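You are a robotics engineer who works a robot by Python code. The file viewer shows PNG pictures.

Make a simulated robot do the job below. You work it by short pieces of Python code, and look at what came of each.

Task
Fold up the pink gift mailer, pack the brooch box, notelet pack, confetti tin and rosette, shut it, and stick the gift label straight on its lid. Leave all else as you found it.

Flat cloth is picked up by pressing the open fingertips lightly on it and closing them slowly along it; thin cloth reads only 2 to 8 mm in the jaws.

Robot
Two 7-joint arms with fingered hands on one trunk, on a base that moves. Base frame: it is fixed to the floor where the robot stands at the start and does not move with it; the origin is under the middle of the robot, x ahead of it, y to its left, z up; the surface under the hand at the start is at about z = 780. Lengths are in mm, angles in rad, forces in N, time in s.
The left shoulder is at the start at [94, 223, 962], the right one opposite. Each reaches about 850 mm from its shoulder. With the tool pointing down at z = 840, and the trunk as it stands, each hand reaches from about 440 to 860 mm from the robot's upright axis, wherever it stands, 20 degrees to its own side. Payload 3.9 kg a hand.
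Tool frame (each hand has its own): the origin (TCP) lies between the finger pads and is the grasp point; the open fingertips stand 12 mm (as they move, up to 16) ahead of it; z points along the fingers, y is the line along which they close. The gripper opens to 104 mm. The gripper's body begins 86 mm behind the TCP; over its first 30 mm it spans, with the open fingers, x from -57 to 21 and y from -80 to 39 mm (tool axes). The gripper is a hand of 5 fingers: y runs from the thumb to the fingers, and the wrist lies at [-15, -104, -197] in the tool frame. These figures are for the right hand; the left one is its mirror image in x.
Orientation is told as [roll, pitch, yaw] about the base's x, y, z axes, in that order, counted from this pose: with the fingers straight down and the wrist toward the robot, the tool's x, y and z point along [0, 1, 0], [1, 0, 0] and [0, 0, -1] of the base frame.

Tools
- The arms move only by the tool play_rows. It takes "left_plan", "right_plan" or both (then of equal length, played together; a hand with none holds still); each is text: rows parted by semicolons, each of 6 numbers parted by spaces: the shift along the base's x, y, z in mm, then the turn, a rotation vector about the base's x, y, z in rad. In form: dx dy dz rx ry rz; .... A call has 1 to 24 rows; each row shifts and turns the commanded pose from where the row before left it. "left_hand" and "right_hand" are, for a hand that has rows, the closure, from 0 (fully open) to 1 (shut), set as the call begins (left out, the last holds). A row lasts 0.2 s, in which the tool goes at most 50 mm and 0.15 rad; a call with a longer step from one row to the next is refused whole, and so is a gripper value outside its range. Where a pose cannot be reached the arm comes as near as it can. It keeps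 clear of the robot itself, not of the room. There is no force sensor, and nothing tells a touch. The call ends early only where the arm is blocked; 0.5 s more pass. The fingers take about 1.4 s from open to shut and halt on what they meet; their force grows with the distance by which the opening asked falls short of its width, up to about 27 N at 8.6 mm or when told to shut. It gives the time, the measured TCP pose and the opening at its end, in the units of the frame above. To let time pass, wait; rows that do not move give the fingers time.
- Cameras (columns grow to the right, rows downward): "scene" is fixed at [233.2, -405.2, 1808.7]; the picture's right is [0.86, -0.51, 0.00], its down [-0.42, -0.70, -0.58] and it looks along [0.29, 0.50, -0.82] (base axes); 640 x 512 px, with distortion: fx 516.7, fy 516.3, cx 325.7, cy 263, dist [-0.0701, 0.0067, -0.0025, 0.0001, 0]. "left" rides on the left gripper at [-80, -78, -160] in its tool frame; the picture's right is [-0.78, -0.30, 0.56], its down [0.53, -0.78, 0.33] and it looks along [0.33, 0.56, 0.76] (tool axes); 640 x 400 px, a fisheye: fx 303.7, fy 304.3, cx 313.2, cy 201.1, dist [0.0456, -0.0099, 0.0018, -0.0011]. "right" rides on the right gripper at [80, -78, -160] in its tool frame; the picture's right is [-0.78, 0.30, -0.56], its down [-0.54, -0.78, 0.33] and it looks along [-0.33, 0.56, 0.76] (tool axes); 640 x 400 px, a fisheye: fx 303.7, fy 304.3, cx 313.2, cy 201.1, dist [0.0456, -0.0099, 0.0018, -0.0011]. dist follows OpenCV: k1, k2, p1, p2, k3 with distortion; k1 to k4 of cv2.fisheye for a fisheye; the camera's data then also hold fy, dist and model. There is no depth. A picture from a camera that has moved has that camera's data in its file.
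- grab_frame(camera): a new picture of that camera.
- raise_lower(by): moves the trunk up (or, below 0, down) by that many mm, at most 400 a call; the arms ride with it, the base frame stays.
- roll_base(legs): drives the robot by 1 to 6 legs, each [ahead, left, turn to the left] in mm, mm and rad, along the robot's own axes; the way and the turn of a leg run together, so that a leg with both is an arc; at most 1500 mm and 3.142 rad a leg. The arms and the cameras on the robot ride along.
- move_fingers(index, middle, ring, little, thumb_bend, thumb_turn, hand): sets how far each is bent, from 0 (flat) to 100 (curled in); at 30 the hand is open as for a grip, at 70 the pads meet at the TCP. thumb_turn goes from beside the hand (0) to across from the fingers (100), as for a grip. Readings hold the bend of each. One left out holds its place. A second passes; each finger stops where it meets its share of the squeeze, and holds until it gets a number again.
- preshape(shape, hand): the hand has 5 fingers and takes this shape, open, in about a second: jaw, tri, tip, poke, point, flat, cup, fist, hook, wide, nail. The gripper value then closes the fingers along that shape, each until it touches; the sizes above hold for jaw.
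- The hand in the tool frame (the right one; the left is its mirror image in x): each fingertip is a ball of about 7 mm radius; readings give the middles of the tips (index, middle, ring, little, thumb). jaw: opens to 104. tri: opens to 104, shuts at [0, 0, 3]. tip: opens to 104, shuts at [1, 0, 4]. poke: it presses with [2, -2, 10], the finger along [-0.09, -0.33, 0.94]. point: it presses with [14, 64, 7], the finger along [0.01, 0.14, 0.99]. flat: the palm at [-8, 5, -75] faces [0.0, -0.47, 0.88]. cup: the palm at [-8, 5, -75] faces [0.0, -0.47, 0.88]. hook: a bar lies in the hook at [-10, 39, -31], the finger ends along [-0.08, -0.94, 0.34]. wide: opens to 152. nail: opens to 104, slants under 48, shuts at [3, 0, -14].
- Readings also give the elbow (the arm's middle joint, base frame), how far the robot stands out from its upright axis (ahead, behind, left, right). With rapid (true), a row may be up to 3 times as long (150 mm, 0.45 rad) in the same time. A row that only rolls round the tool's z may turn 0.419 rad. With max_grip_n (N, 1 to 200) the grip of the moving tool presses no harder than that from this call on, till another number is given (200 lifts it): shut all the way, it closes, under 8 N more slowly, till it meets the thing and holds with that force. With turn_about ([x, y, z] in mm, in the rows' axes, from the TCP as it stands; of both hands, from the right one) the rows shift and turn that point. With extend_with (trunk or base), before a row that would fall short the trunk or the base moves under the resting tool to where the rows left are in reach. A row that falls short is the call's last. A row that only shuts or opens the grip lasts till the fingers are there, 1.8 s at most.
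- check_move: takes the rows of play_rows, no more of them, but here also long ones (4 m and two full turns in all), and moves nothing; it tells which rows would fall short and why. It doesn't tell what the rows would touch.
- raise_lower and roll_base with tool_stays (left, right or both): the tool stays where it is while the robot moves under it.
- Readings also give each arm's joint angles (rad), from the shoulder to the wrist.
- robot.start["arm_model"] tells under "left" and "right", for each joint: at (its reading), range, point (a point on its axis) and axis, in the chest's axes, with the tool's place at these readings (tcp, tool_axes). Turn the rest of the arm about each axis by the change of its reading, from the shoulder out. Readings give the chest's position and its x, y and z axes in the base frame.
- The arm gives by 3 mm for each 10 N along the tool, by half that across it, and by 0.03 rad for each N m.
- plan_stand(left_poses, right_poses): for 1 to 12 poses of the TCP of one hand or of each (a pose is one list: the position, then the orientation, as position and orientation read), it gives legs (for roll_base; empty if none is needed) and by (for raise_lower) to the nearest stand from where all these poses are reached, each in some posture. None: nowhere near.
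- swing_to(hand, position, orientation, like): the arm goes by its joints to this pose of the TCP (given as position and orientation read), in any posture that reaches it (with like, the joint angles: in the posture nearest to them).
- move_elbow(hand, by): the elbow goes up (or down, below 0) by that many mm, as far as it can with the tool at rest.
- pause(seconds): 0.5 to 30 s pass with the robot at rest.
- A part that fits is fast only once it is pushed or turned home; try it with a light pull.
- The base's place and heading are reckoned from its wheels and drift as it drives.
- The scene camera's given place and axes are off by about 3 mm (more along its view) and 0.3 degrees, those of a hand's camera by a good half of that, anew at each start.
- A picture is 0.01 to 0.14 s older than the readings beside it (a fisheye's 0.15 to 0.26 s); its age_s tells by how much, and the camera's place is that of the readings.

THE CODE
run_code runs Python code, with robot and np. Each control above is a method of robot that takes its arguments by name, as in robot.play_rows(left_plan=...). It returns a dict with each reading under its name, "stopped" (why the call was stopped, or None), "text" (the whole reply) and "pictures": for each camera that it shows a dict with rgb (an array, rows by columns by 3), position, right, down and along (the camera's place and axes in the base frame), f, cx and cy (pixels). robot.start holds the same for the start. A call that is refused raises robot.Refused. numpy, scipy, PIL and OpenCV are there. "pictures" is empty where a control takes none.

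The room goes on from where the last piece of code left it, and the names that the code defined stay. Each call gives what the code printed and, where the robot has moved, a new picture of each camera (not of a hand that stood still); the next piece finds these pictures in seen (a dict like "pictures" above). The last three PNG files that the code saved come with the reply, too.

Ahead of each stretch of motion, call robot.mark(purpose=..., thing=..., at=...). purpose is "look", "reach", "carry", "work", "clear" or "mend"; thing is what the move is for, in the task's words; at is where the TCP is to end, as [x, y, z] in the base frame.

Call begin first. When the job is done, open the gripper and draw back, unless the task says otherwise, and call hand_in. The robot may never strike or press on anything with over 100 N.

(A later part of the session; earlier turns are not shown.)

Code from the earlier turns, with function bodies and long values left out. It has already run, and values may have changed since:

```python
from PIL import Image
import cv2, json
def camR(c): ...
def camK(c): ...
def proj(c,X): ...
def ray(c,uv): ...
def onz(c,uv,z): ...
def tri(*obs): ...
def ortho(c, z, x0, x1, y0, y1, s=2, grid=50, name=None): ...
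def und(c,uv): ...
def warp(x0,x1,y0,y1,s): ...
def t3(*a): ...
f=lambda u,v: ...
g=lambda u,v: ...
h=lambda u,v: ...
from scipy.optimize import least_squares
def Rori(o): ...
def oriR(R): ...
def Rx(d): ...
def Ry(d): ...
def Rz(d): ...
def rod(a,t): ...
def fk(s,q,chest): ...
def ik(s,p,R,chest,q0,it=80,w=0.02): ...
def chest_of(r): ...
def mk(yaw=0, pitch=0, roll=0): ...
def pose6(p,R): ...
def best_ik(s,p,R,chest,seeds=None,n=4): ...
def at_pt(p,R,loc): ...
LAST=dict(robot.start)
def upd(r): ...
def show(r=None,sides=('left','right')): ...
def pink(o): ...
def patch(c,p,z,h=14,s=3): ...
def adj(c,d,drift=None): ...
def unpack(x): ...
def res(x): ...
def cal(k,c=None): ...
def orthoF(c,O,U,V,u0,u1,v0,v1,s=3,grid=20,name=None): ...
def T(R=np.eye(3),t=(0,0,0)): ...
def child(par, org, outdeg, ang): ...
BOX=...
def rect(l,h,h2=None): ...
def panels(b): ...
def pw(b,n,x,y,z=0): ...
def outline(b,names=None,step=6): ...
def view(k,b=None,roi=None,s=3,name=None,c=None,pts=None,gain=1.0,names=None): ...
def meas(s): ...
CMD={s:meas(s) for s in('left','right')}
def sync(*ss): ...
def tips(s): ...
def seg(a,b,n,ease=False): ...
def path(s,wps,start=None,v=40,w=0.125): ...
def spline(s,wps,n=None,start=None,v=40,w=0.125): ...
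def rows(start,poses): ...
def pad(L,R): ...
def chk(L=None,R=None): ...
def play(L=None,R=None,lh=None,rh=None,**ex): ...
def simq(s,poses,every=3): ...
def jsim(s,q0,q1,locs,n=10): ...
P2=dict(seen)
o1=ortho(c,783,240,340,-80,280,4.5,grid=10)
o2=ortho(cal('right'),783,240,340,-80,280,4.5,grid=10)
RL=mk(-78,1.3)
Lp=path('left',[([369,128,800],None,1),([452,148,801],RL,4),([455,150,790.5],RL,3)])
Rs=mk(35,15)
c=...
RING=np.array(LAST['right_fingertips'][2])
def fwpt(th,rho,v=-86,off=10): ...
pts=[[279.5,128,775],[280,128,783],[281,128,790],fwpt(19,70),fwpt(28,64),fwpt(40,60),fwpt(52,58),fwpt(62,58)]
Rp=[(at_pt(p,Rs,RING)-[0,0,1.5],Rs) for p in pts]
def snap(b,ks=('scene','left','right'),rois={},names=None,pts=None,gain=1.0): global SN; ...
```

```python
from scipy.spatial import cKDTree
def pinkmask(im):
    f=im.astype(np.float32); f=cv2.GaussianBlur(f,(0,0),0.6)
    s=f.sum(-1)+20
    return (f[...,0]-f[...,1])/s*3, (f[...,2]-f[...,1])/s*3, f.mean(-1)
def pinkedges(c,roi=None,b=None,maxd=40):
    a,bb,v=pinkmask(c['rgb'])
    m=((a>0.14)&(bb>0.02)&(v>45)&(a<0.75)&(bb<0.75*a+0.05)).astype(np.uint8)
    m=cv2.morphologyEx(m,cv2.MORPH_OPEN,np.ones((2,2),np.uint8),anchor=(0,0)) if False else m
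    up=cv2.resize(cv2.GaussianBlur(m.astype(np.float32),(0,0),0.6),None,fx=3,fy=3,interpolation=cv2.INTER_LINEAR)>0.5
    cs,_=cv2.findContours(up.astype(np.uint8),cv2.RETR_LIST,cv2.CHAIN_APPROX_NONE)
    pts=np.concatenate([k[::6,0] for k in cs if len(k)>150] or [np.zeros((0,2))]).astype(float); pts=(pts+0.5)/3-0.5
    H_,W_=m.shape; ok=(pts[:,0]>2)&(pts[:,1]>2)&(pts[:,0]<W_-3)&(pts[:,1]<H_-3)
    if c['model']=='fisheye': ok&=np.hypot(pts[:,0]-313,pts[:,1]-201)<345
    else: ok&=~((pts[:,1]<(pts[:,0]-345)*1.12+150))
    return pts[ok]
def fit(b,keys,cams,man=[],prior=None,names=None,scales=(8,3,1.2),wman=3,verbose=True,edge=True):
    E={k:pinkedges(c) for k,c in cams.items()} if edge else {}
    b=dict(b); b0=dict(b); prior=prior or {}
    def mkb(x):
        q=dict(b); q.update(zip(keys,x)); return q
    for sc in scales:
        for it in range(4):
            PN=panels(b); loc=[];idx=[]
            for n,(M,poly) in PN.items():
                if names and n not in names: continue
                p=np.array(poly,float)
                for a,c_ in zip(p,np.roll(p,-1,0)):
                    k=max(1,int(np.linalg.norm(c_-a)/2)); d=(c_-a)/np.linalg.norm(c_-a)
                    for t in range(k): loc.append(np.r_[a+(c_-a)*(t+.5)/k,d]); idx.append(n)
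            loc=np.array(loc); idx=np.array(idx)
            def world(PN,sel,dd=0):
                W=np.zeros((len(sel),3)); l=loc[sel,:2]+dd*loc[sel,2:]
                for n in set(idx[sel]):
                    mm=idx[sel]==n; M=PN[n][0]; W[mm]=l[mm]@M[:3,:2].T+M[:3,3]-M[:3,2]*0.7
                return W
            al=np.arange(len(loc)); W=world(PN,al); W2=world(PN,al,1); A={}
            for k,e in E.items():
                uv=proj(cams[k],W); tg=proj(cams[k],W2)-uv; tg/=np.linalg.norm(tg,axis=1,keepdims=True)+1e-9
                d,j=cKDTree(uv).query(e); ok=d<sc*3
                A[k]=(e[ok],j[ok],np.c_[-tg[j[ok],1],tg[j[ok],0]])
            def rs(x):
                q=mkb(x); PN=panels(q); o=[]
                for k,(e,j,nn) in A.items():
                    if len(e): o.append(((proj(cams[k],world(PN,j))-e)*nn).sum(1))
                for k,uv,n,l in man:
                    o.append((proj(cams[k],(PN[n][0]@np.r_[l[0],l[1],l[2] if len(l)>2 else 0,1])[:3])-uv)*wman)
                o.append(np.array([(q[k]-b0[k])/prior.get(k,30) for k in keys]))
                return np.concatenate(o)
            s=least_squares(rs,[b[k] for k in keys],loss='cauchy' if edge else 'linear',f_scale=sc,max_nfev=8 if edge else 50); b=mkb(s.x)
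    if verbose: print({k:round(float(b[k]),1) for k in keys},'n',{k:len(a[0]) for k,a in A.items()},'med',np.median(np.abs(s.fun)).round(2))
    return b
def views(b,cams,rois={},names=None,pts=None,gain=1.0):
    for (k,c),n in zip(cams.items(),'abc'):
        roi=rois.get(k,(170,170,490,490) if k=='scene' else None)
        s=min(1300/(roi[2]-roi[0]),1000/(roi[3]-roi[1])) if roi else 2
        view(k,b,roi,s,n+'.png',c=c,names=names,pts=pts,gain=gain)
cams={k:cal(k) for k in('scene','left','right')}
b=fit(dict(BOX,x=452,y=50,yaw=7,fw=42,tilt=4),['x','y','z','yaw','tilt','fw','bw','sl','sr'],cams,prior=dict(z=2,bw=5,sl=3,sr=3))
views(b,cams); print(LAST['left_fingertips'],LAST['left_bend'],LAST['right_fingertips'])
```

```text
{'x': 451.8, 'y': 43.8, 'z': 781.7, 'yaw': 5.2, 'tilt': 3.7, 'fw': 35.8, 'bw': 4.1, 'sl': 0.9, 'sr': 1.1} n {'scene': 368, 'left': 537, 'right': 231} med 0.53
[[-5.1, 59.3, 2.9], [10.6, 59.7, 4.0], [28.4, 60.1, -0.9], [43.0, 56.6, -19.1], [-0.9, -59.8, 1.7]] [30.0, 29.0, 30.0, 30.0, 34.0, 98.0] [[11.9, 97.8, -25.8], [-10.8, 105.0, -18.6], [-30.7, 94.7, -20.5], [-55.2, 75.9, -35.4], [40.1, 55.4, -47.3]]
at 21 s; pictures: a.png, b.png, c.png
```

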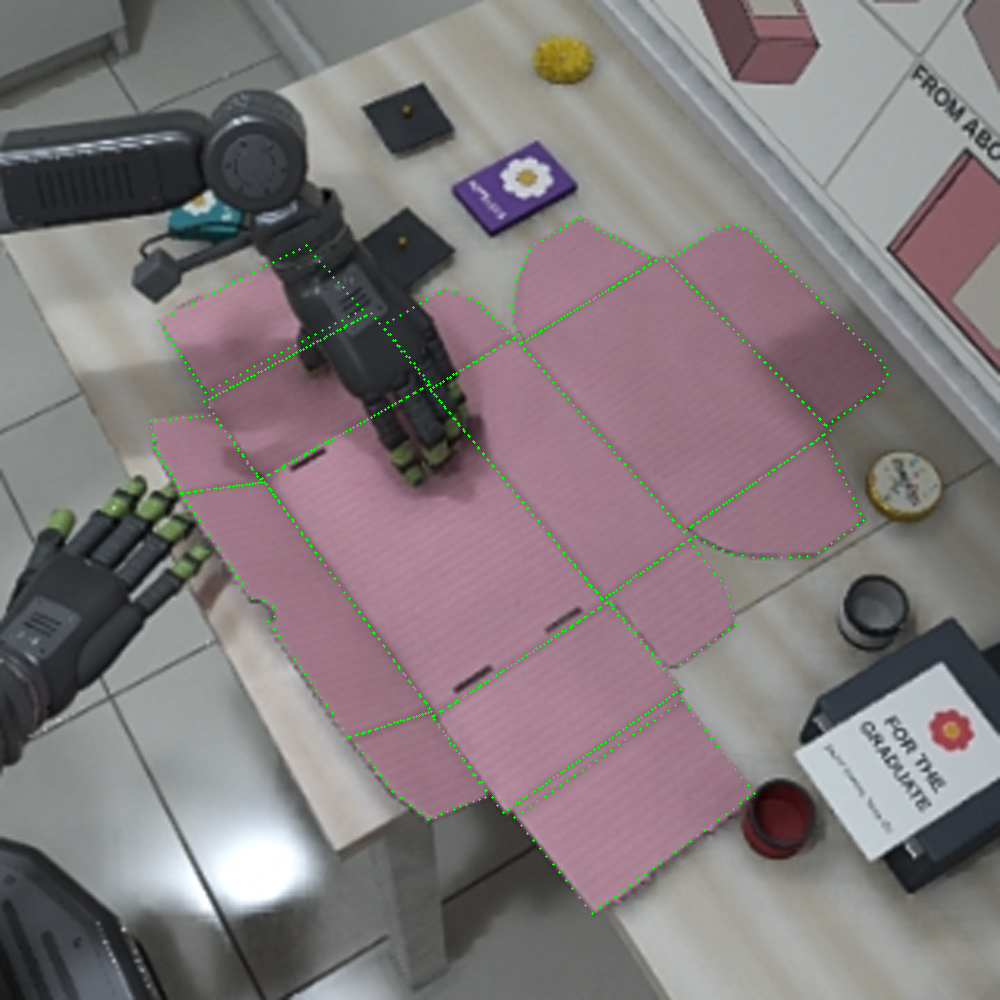

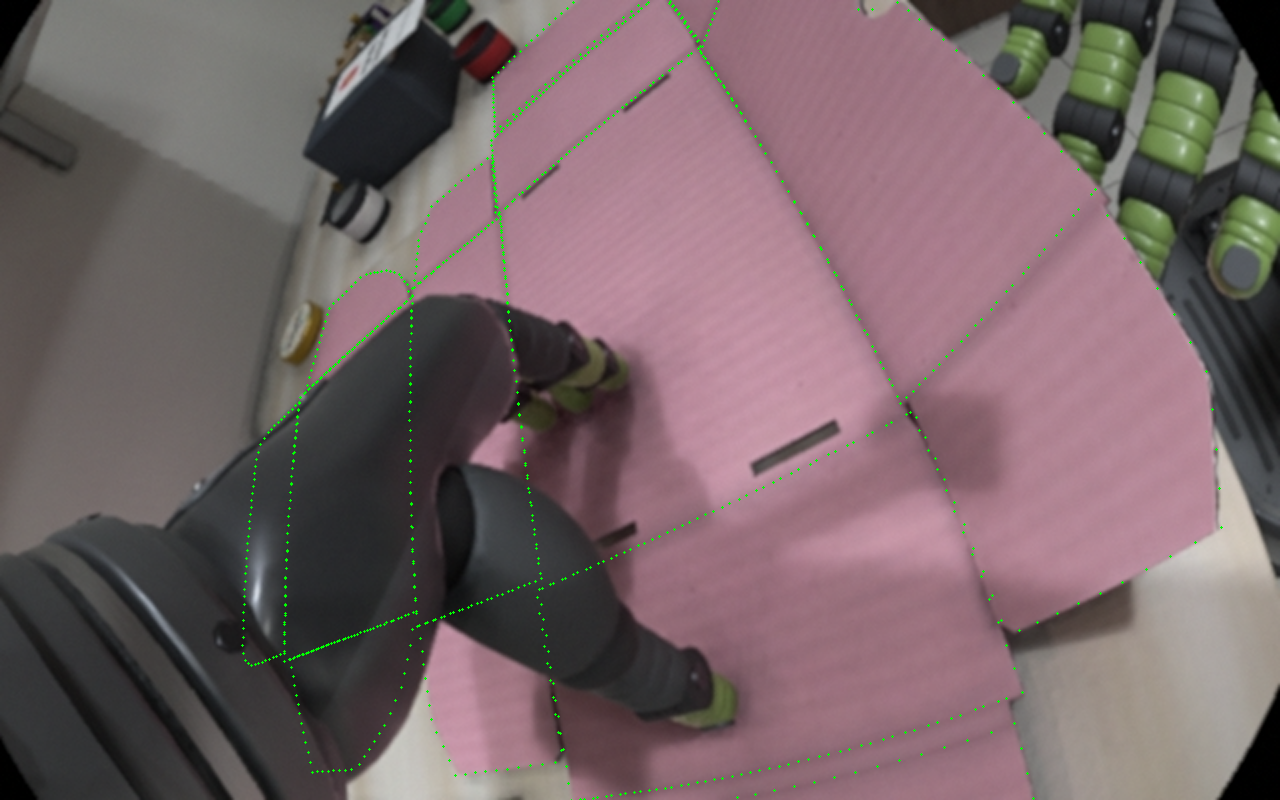

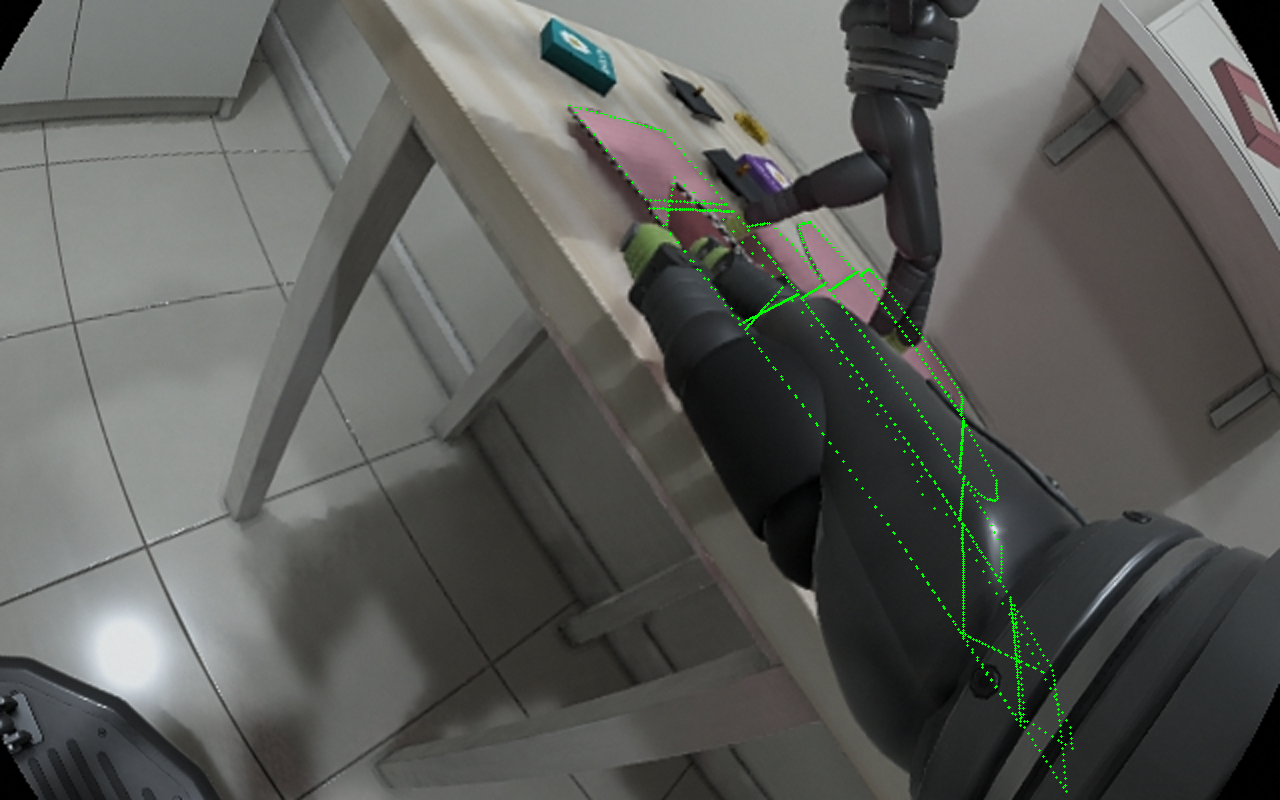

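```python
BOX=dict(b,tilt=0,bw=0,sl=0,sr=0,z=783.0)
RING=np.array([-32.5,96.5,-22.5])
Rs=mk(43,15)
robot.mark(purpose='mend',thing='pink gift mailer',at=[457,150,803])
p1=fwpt(17,66,v=-76); print(p1)
Rp=seg(CMD['right'],(at_pt(p1,Rs,RING),Rs),4)
Lp=[CMD['left']]*3+path('left',[([457,150,805],mk(-80,1.3),2)])
r=play(Lp,Rp); print(tips('right').round(1))
def grab(ks=('scene','left','right')): return {k:cal(k,robot.grab_frame(camera=k)['pictures'][k]) for k in ks}
cams=grab()
b=fit(dict(BOX,fw=17),['x','y','z','yaw','tilt','fw','bw'],cams,prior=dict(z=2,bw=5))
views(b,cams)
```

```text
[307.908 107.    792.733]
left at [457.8 149.6 805.1] err [ 0.8 -0.4  0.1] [ 0.  -0.2  0.2] gap 98.2 q [1.096, 0.319, -0.88, 0.888, 1.457, -1.258, -1.101]
right at [221.2  70.4 745.8] err [-0.6 -0.8 -0.2] [ 0.1  0.3 -0.5] gap 0.0 q [0.272, 0.421, -0.935, 2.042, 0.147, -0.942, 0.365]
[[278.1 138.4 795.8]
 [300.  127.3 792.9]
 [306.7 104.8 787.8]
 [305.4  72.6 798.7]
 [224.8 127.7 805.9]]
{'x': 463.1, 'y': 38.8, 'z': 782.7, 'yaw': 8.1, 'tilt': 1.0, 'fw': 12.4, 'bw': 1.3} n {'scene': 371, 'left': 554, 'right': 244} med 0.59
at 23 s; pictures: scene, right, left, a.png, b.png, c.png
```

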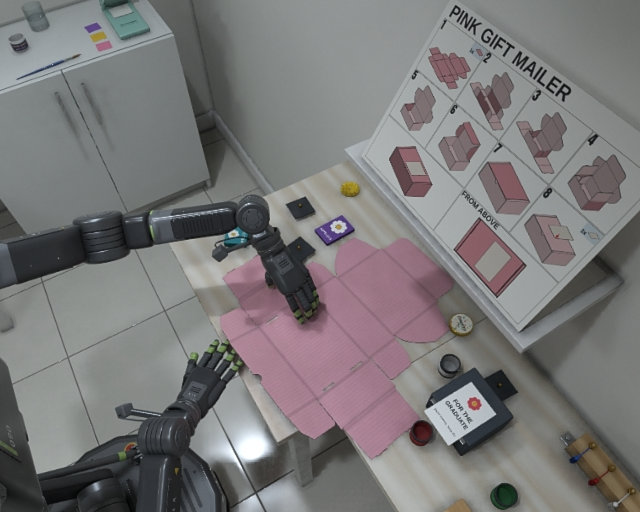

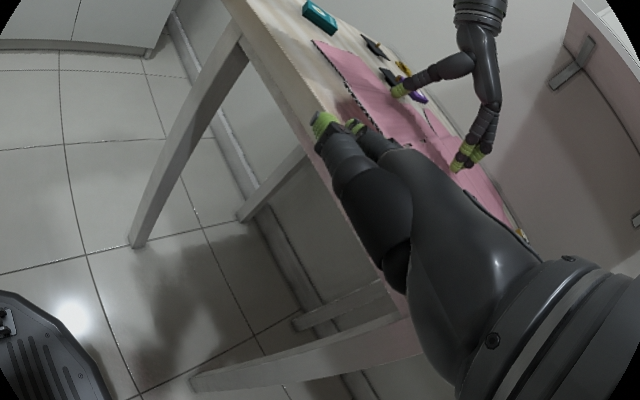

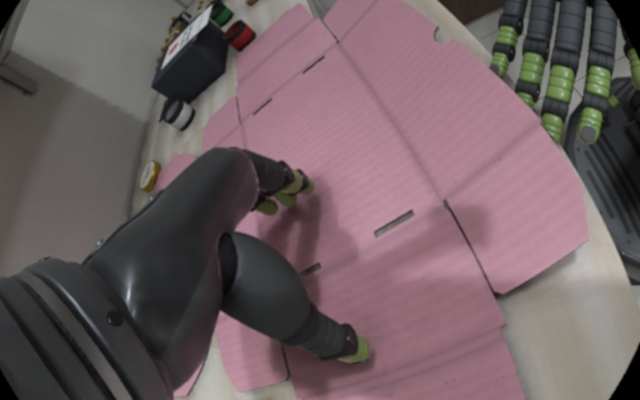

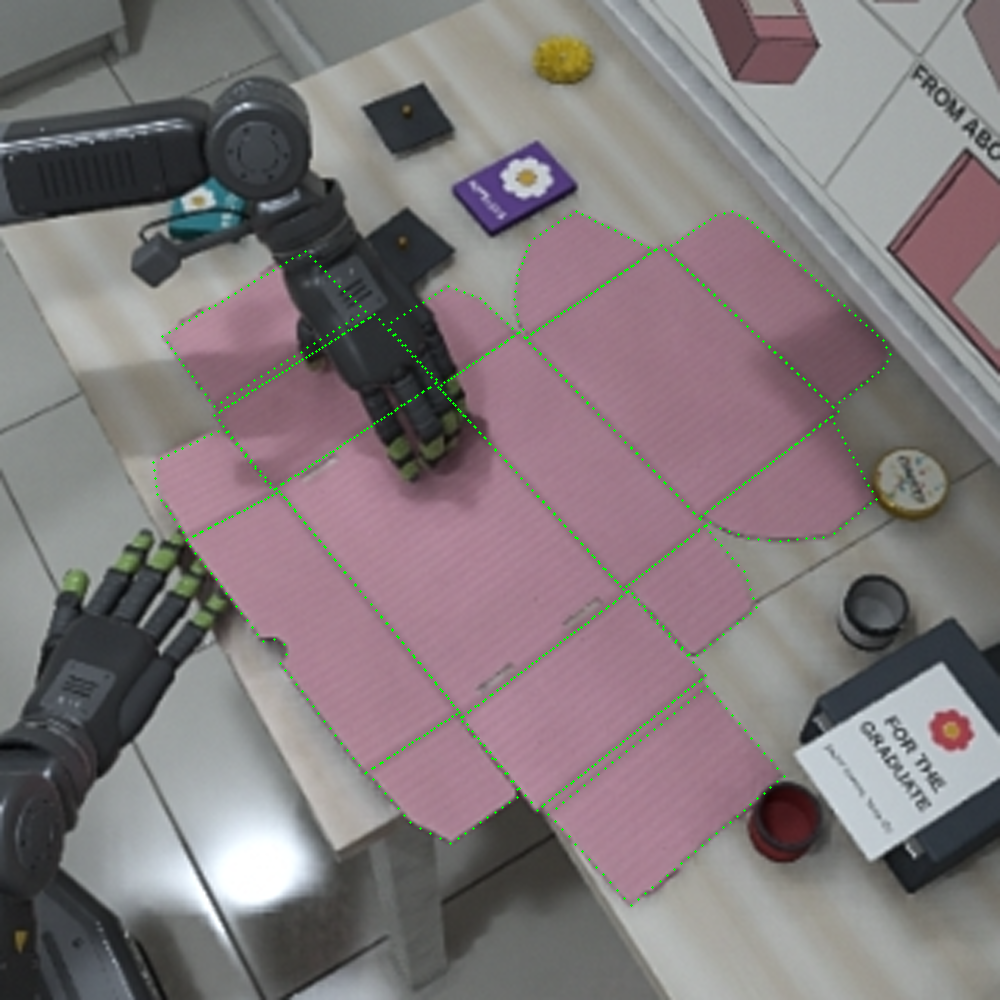

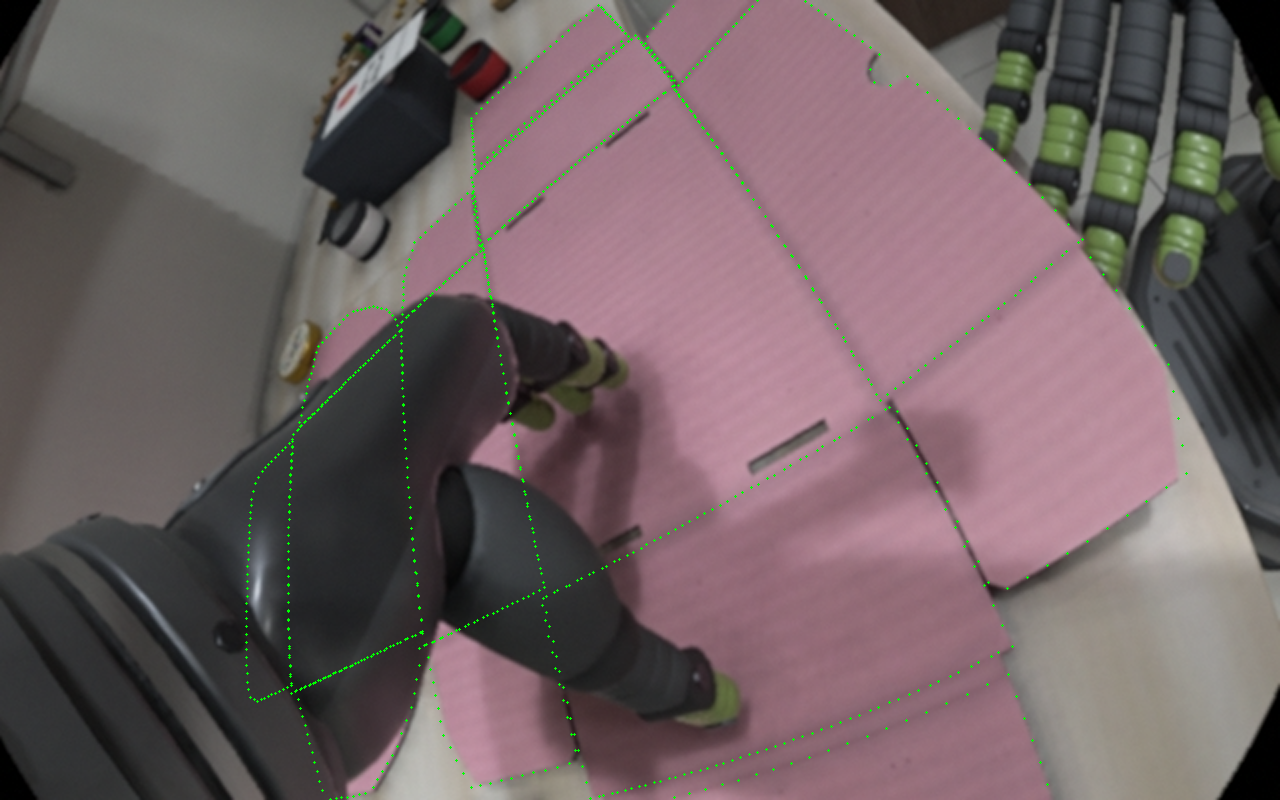

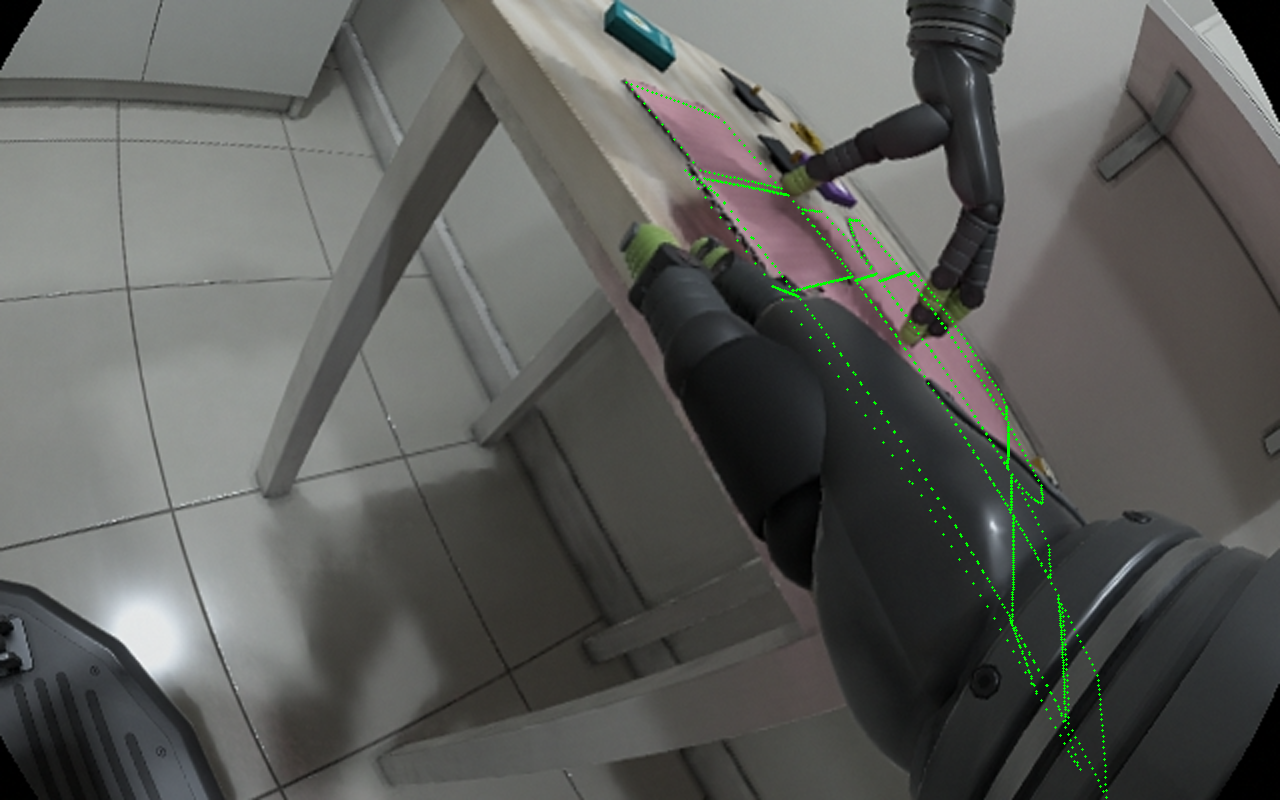

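```python
BOX=dict(b,tilt=0,bw=0,z=783.0)
robot.mark(purpose='mend',thing='pink gift mailer',at=[455,125,795])
r=upd(robot.move_fingers(index=15,middle=17,ring=16,little=15,thumb_bend=30,hand='left'))
print(r['left_fingertips'],r['left_bend'],r['left_finger_gap']); print(tips('left').round(1))
c=grab(('right',))['right']; view('right',None,(380,60,540,200),7,'a.png',c=c,pts=tips('left'),gain=1.3);
```

```text
[[-8.9, 78.9, -7.9], [11.0, 80.4, -1.3], [30.0, 78.5, -8.2], [46.7, 65.0, -25.0], [-1.0, -60.0, 0.8]] [16.0, 17.0, 16.0, 18.0, 34.0, 99.0] 124.5
[[462.9  70.7 814.7]
 [482.8  72.6 808.2]
 [501.1  77.9 815.1]
 [515.1  94.6 831.7]
 [446.2 208.5 802.8]]
at 25 s; pictures: scene, left, a.png
```

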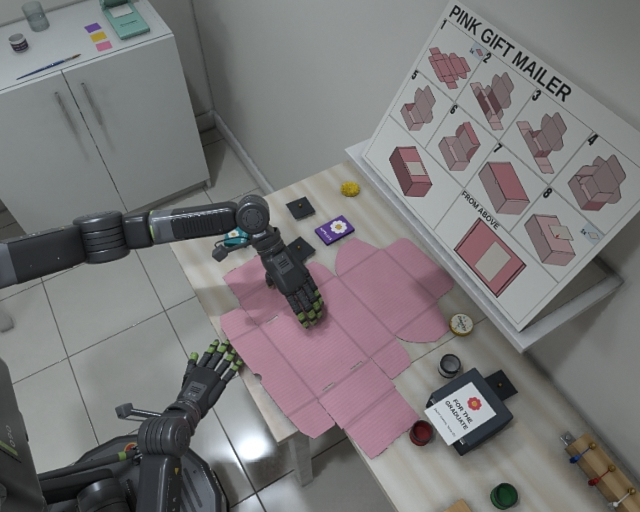

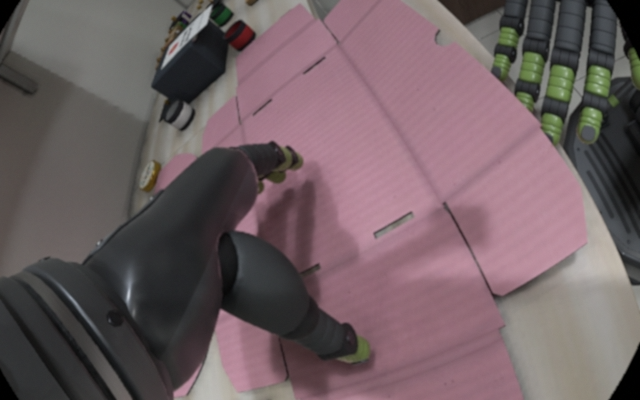

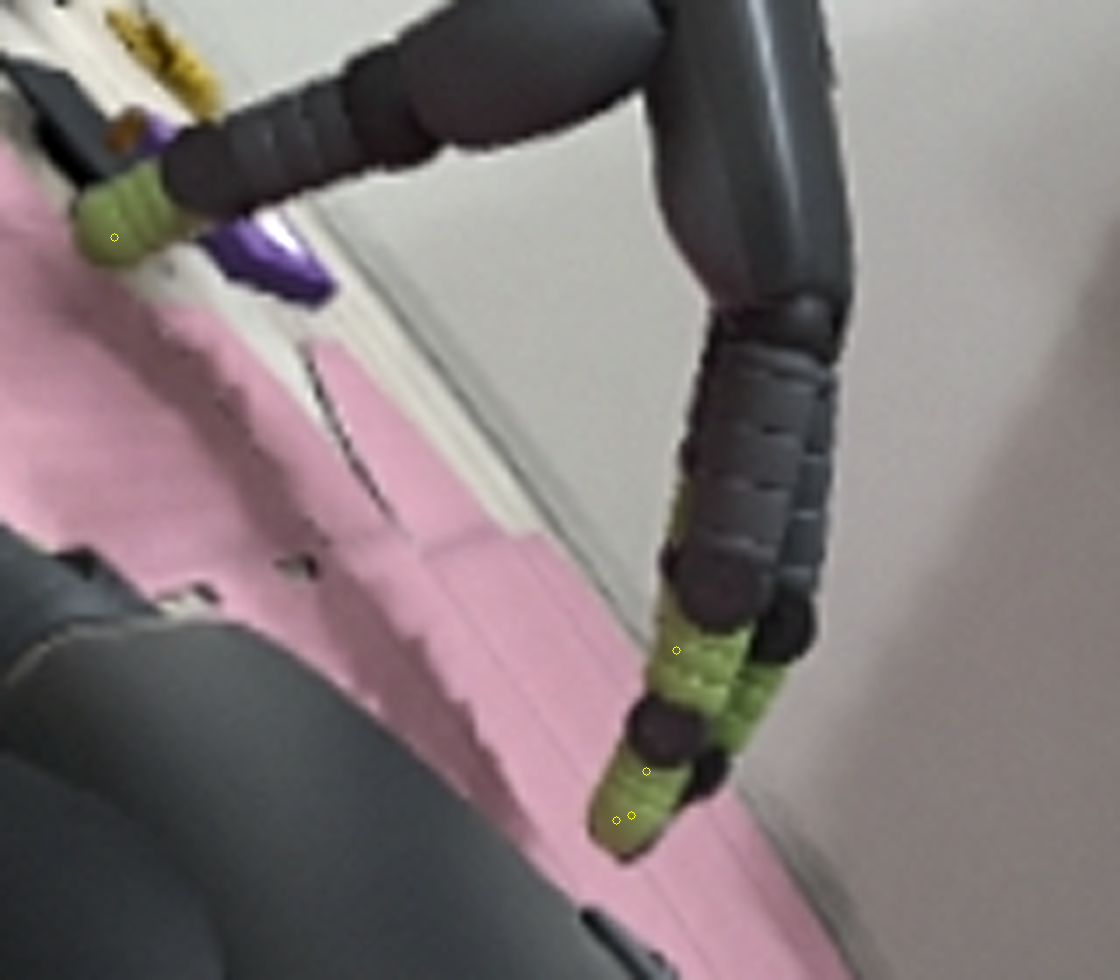

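```python
RL=mk(-78,-1.8)
robot.mark(purpose='mend',thing='pink gift mailer',at=[345,125,790])
r=play(path('left',[([456,122,796],RL,2),([456,120,786],RL,2)]))
print(tips('left').round(1))
def moved(pose,b0,b1):
    Q=Rz(b1['yaw']-b0['yaw']); c0=np.array([b0['x'],b0['y'],0]); c1=np.array([b1['x'],b1['y'],0])
    return (Q@(pose[0]-c0)+c1,Q@pose[1])
B1=dict(BOX,x=340,y=45,yaw=0)
Lp=seg(CMD['left'],moved(CMD['left'],BOX,B1),10,ease=True)
Rp=seg(CMD['right'],(at_pt([222,75,786],Rs,RING),Rs),10,ease=True)
r=play(Lp,Rp); print(tips('right').round(1))
cams=grab()
b=fit(dict(B1,fw=10),['x','y','z','yaw','tilt','fw','bw'],cams,prior=dict(z=2,bw=5))
views(b,{k:cams[k] for k in('scene','left')})
```

```text
left at [456.3 118.  788.6] err [ 0.3 -2.   2.6] [-0.3 -0.2  0.3] gap 124.9 q [1.096, 0.248, -0.92, 0.86, 1.381, -1.208, -1.016]
right at [220.9  71.  746.1] err [-0.9 -0.2  0.1] [ 0.1  0.3 -0.5] gap 0.0 q [0.271, 0.421, -0.935, 2.042, 0.147, -0.942, 0.365]
[[464.4  38.8 794.4]
 [484.5  41.4 789. ]
 [502.4  47.5 794.8]
 [516.7  62.4 812.6]
 [444.4 176.9 789. ]]
left at [344.5 124.2 792.2] err [ 0.1 -2.2  6.2] [-0.7 -0.4  0.1] gap 124.2 q [0.911, 0.508, -0.96, 1.463, 1.384, -1.23, -0.831]
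right at [133.4  39.3 740.8] err [-2.5  0.1  1.5] [0.  0.2 0. ] gap 0.0 q [0.026, 0.567, -0.951, 2.255, -0.037, -0.904, 0.429]
[[189.6 107.9 790.9]
 [212.5  97.9 786.4]
 [218.6  75.3 784.5]
 [217.5  41.7 795.7]
 [136.4  96.8 800.8]]
{'x': 357.4, 'y': 33.8, 'z': 773.2, 'yaw': 3.1, 'tilt': 7.9, 'fw': -165.4, 'bw': 15.1} n {'scene': 171, 'left': 276, 'right': 200} med 1.14
at 29 s; pictures: scene, right, left, a.png, b.png
```

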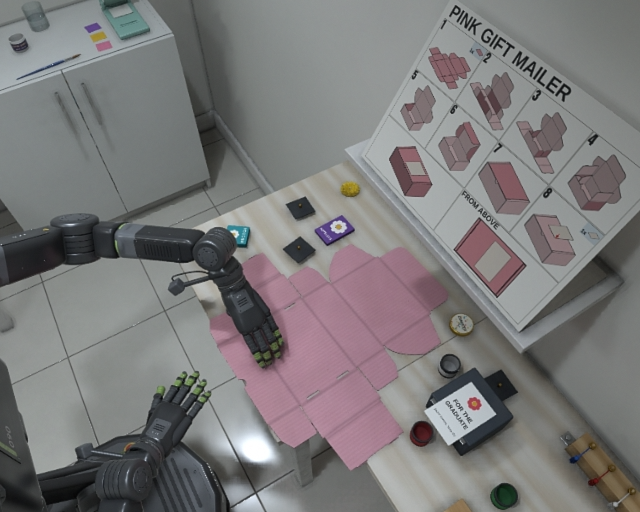

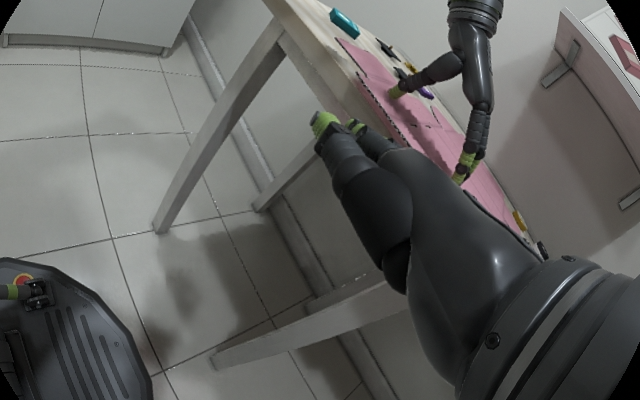

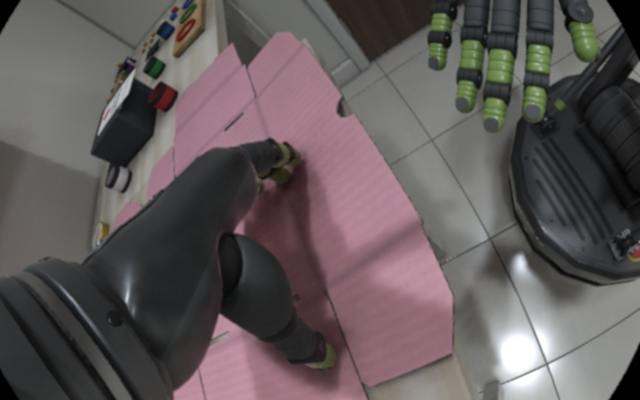

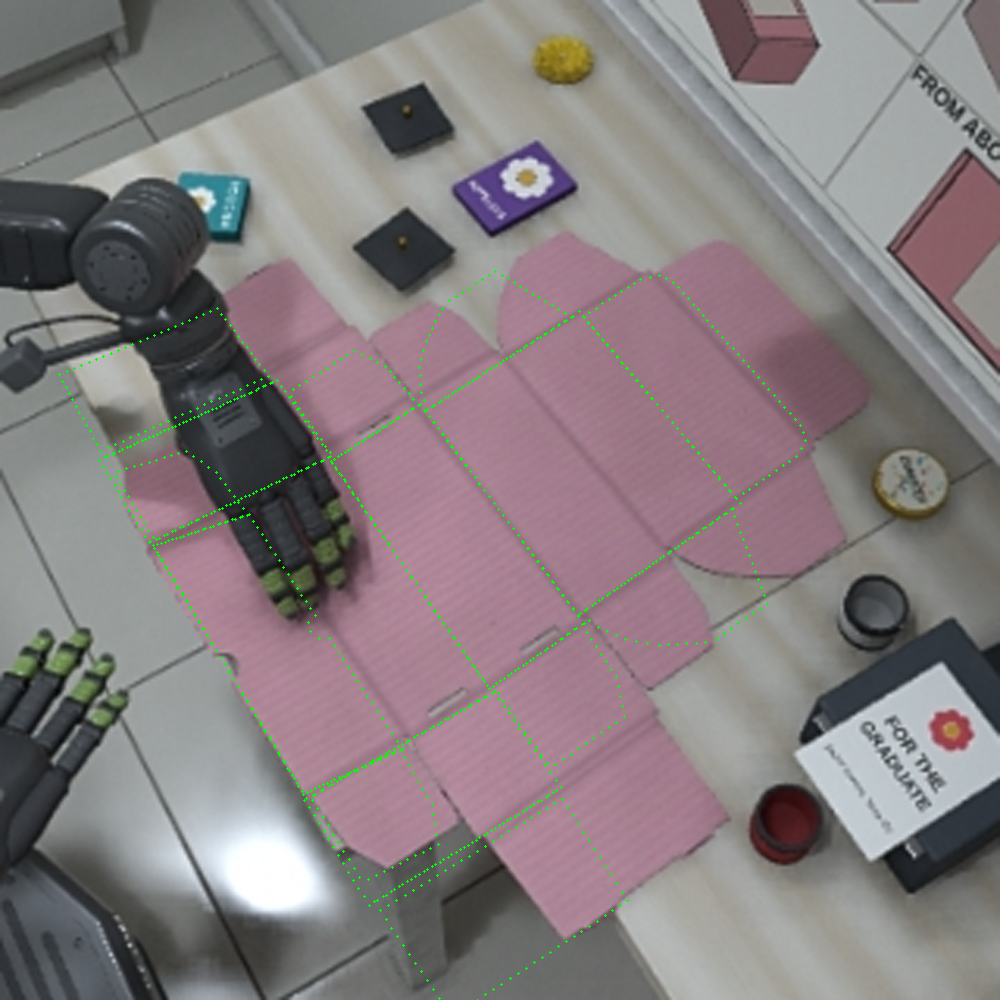

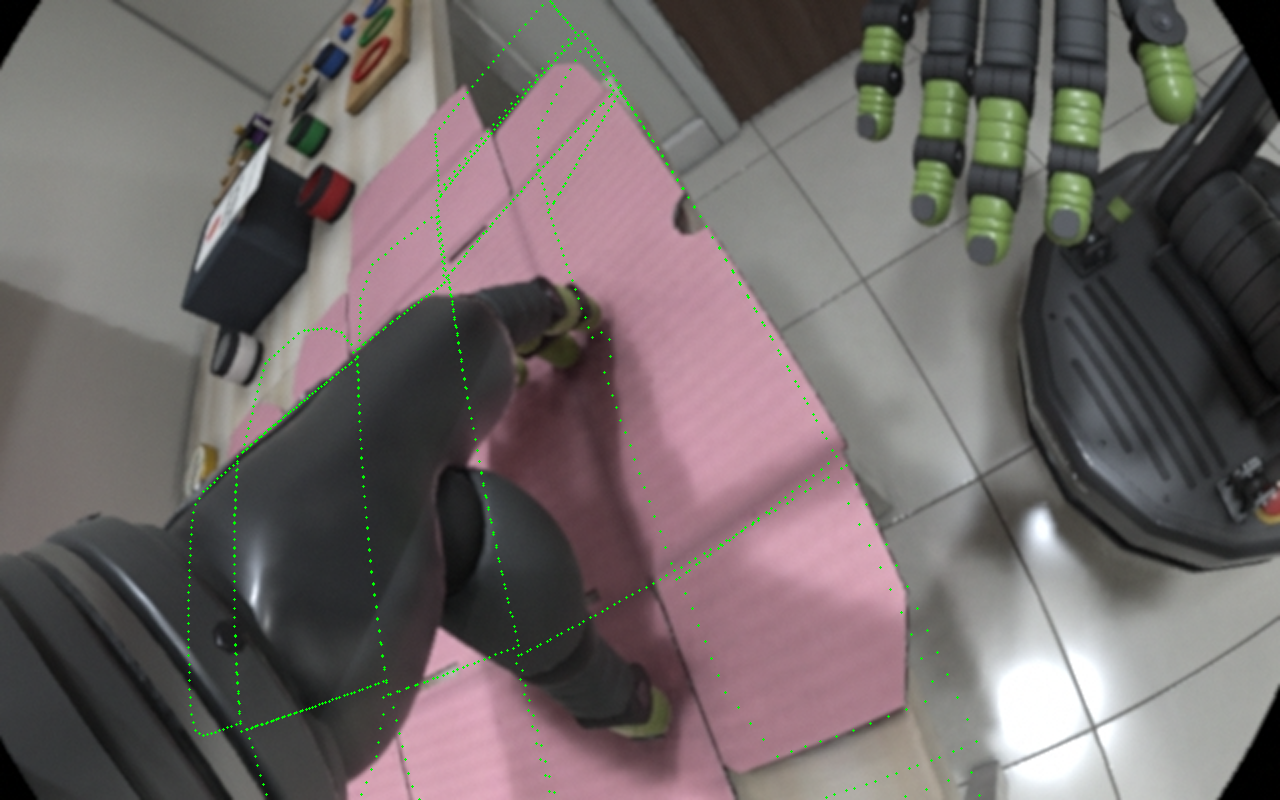

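```python
b=fit(dict(BOX,x=436,y=42,yaw=5,fw=8),['x','y','z','yaw','fw'],cams,prior=dict(z=2,bw=5))
views(b,cams); print(LAST['left_fingertips'],LAST['left_bend']); print(tips('left').round(1))
```

```text
{'x': 434.9, 'y': 40.4, 'z': 784.0, 'yaw': 4.7, 'fw': 8.2} n {'scene': 372, 'left': 410, 'right': 227} med 0.65
[[-8.9, 78.9, -7.9], [6.1, 77.2, 1.4], [30.0, 78.5, -8.2], [47.4, 66.6, -25.9], [21.5, -56.9, -1.3]] [16.0, 19.0, 16.0, 15.0, 16.0, 100.0]
[[341.2  44.7 798.6]
 [356.1  47.7 789.4]
 [379.9  47.9 799.2]
 [396.4  60.6 817.2]
 [361.9 182.4 794.7]]
at 29 s; pictures: a.png, b.png, c.png
```

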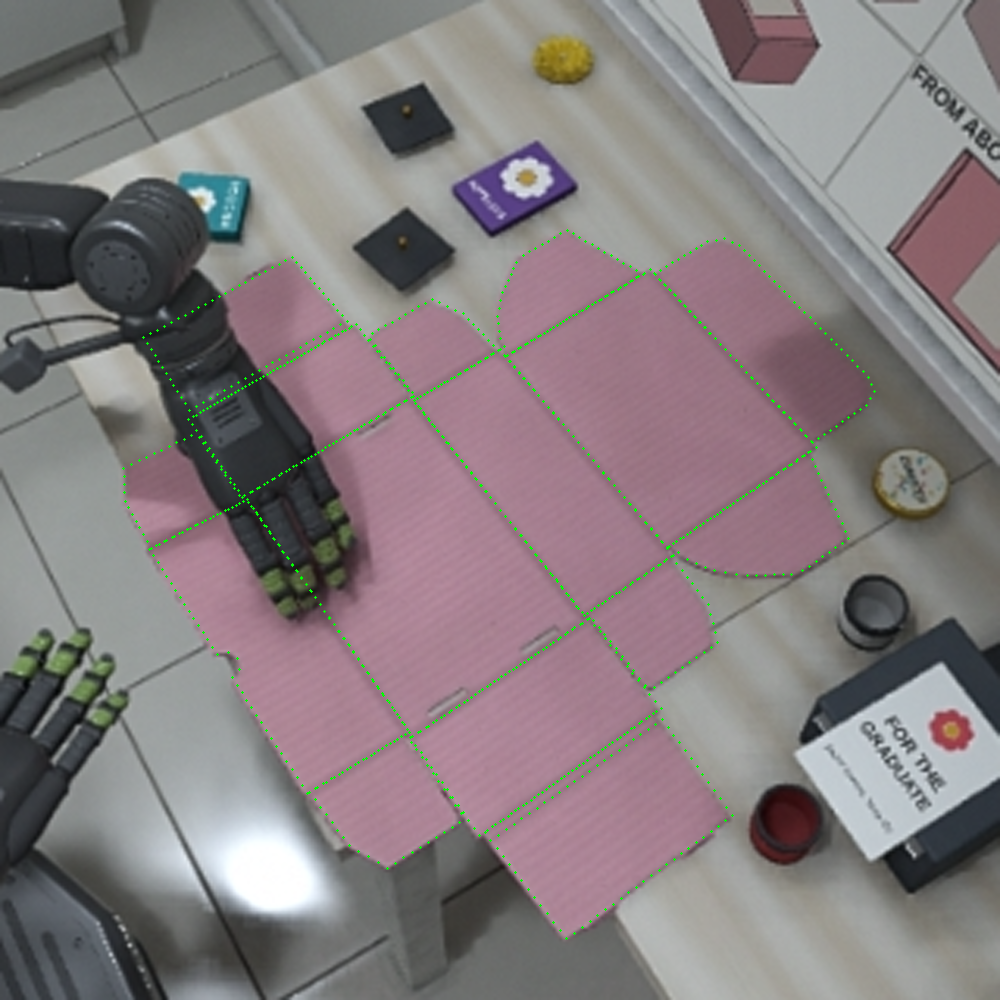

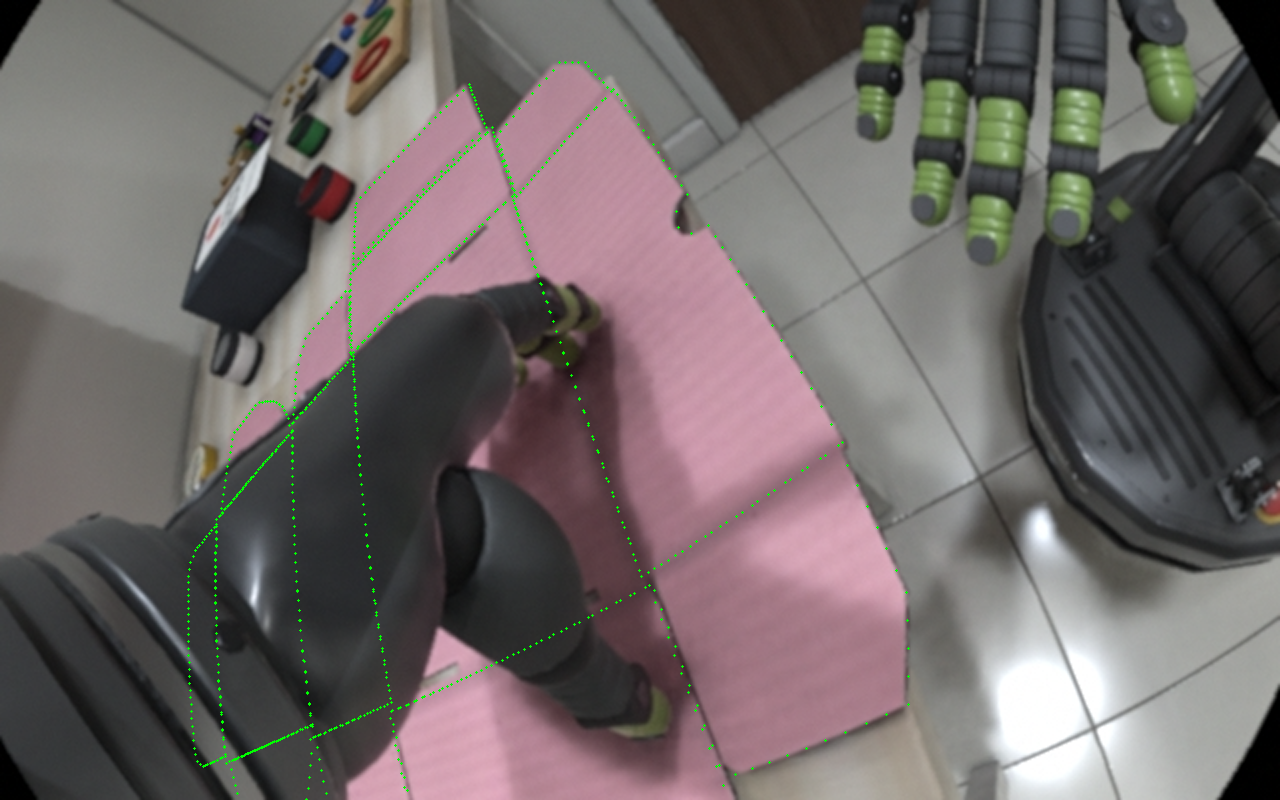

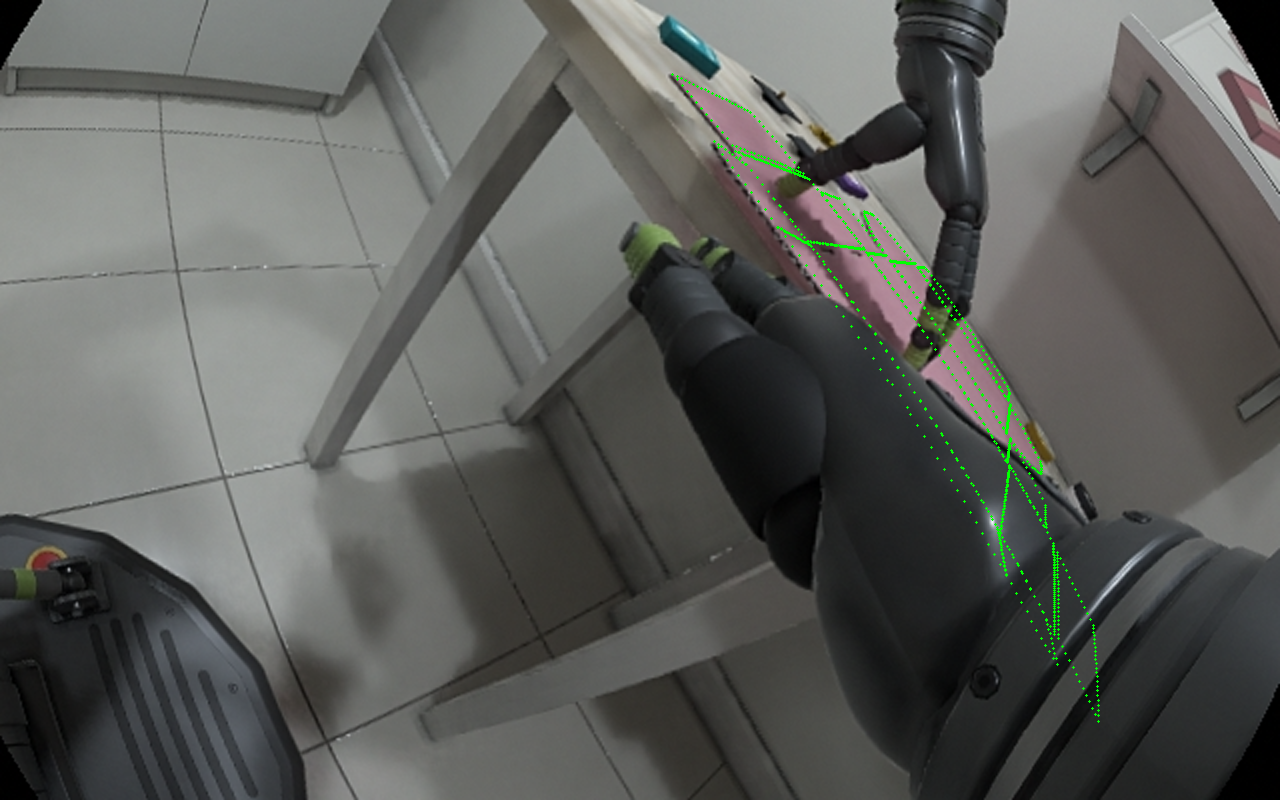

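```python
BOX=dict(b,z=783.0)
def toolview(c,pose,xt,name=None,s=4):
    p,R=pose
    return orthoF(c,p+R[:,0]*xt,-R[:,2],R[:,1],-30,230,-170,120,s=s,grid=20,name=name)
o1=toolview(cams['right'],meas('left'),-5,s=3)
o2=toolview(cal('right',P2['right']),(np.array([450.9,126.4,802.]),mk(-78)),-5,s=3)
Image.fromarray(np.clip(np.concatenate([o1,o2],1)*1.25,0,255).astype(np.uint8)).save('a.png')
```

```text
at 29 s; pictures: a.png
```

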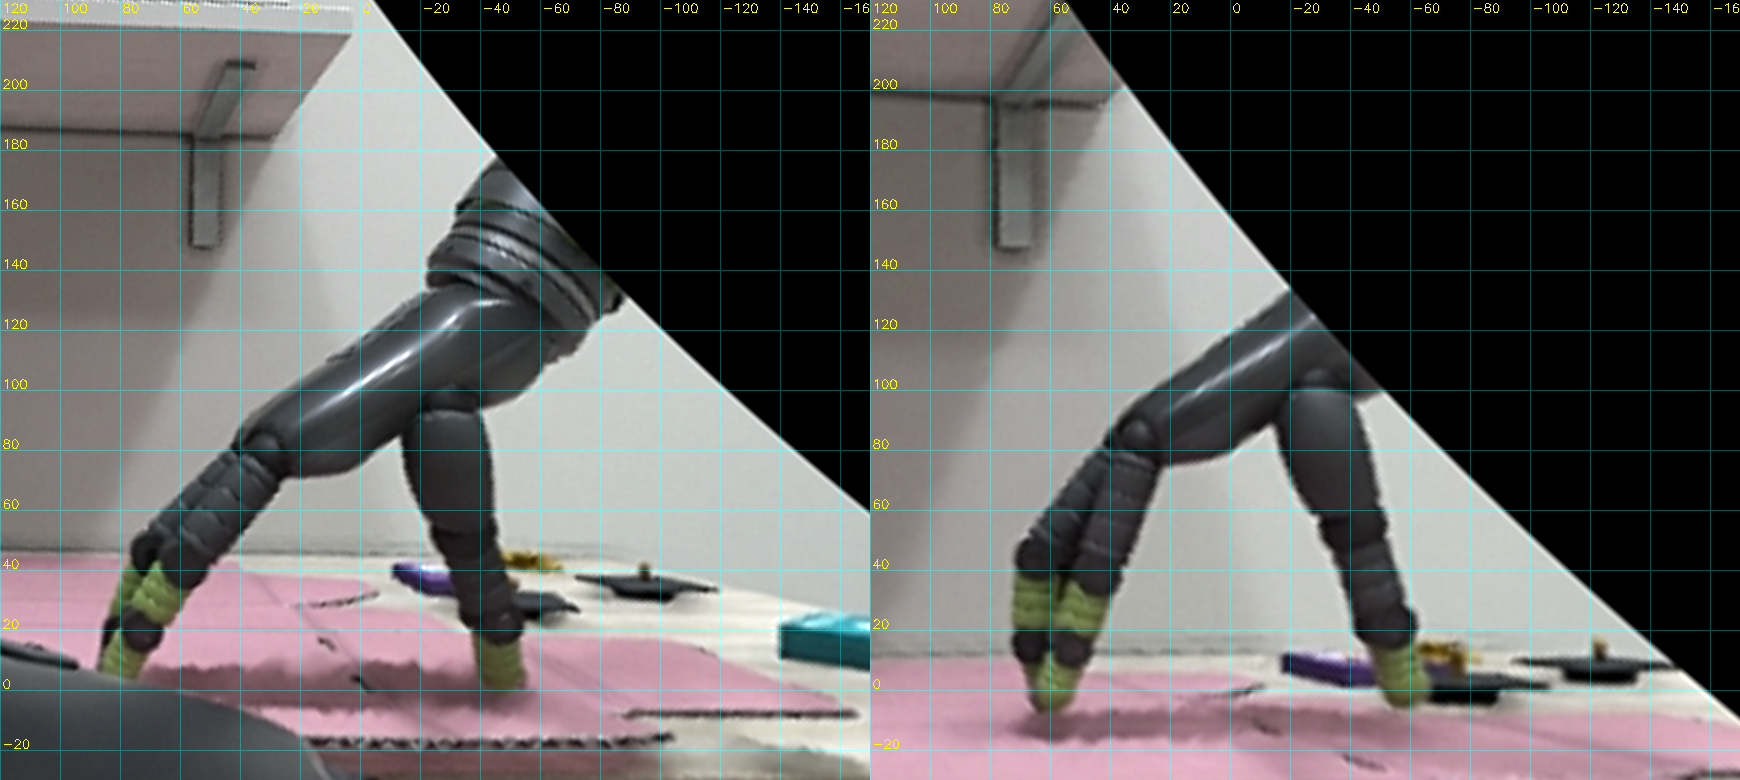

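```python
from matplotlib.path import Path as MPath
```

```text
Traceback (most recent call last):
  File "code29", line 2, in <module>
    from matplotlib.path import Path as MPath
ModuleNotFoundError: No module named 'matplotlib'
at 29 s; pictures: none, as the robot has not moved
```

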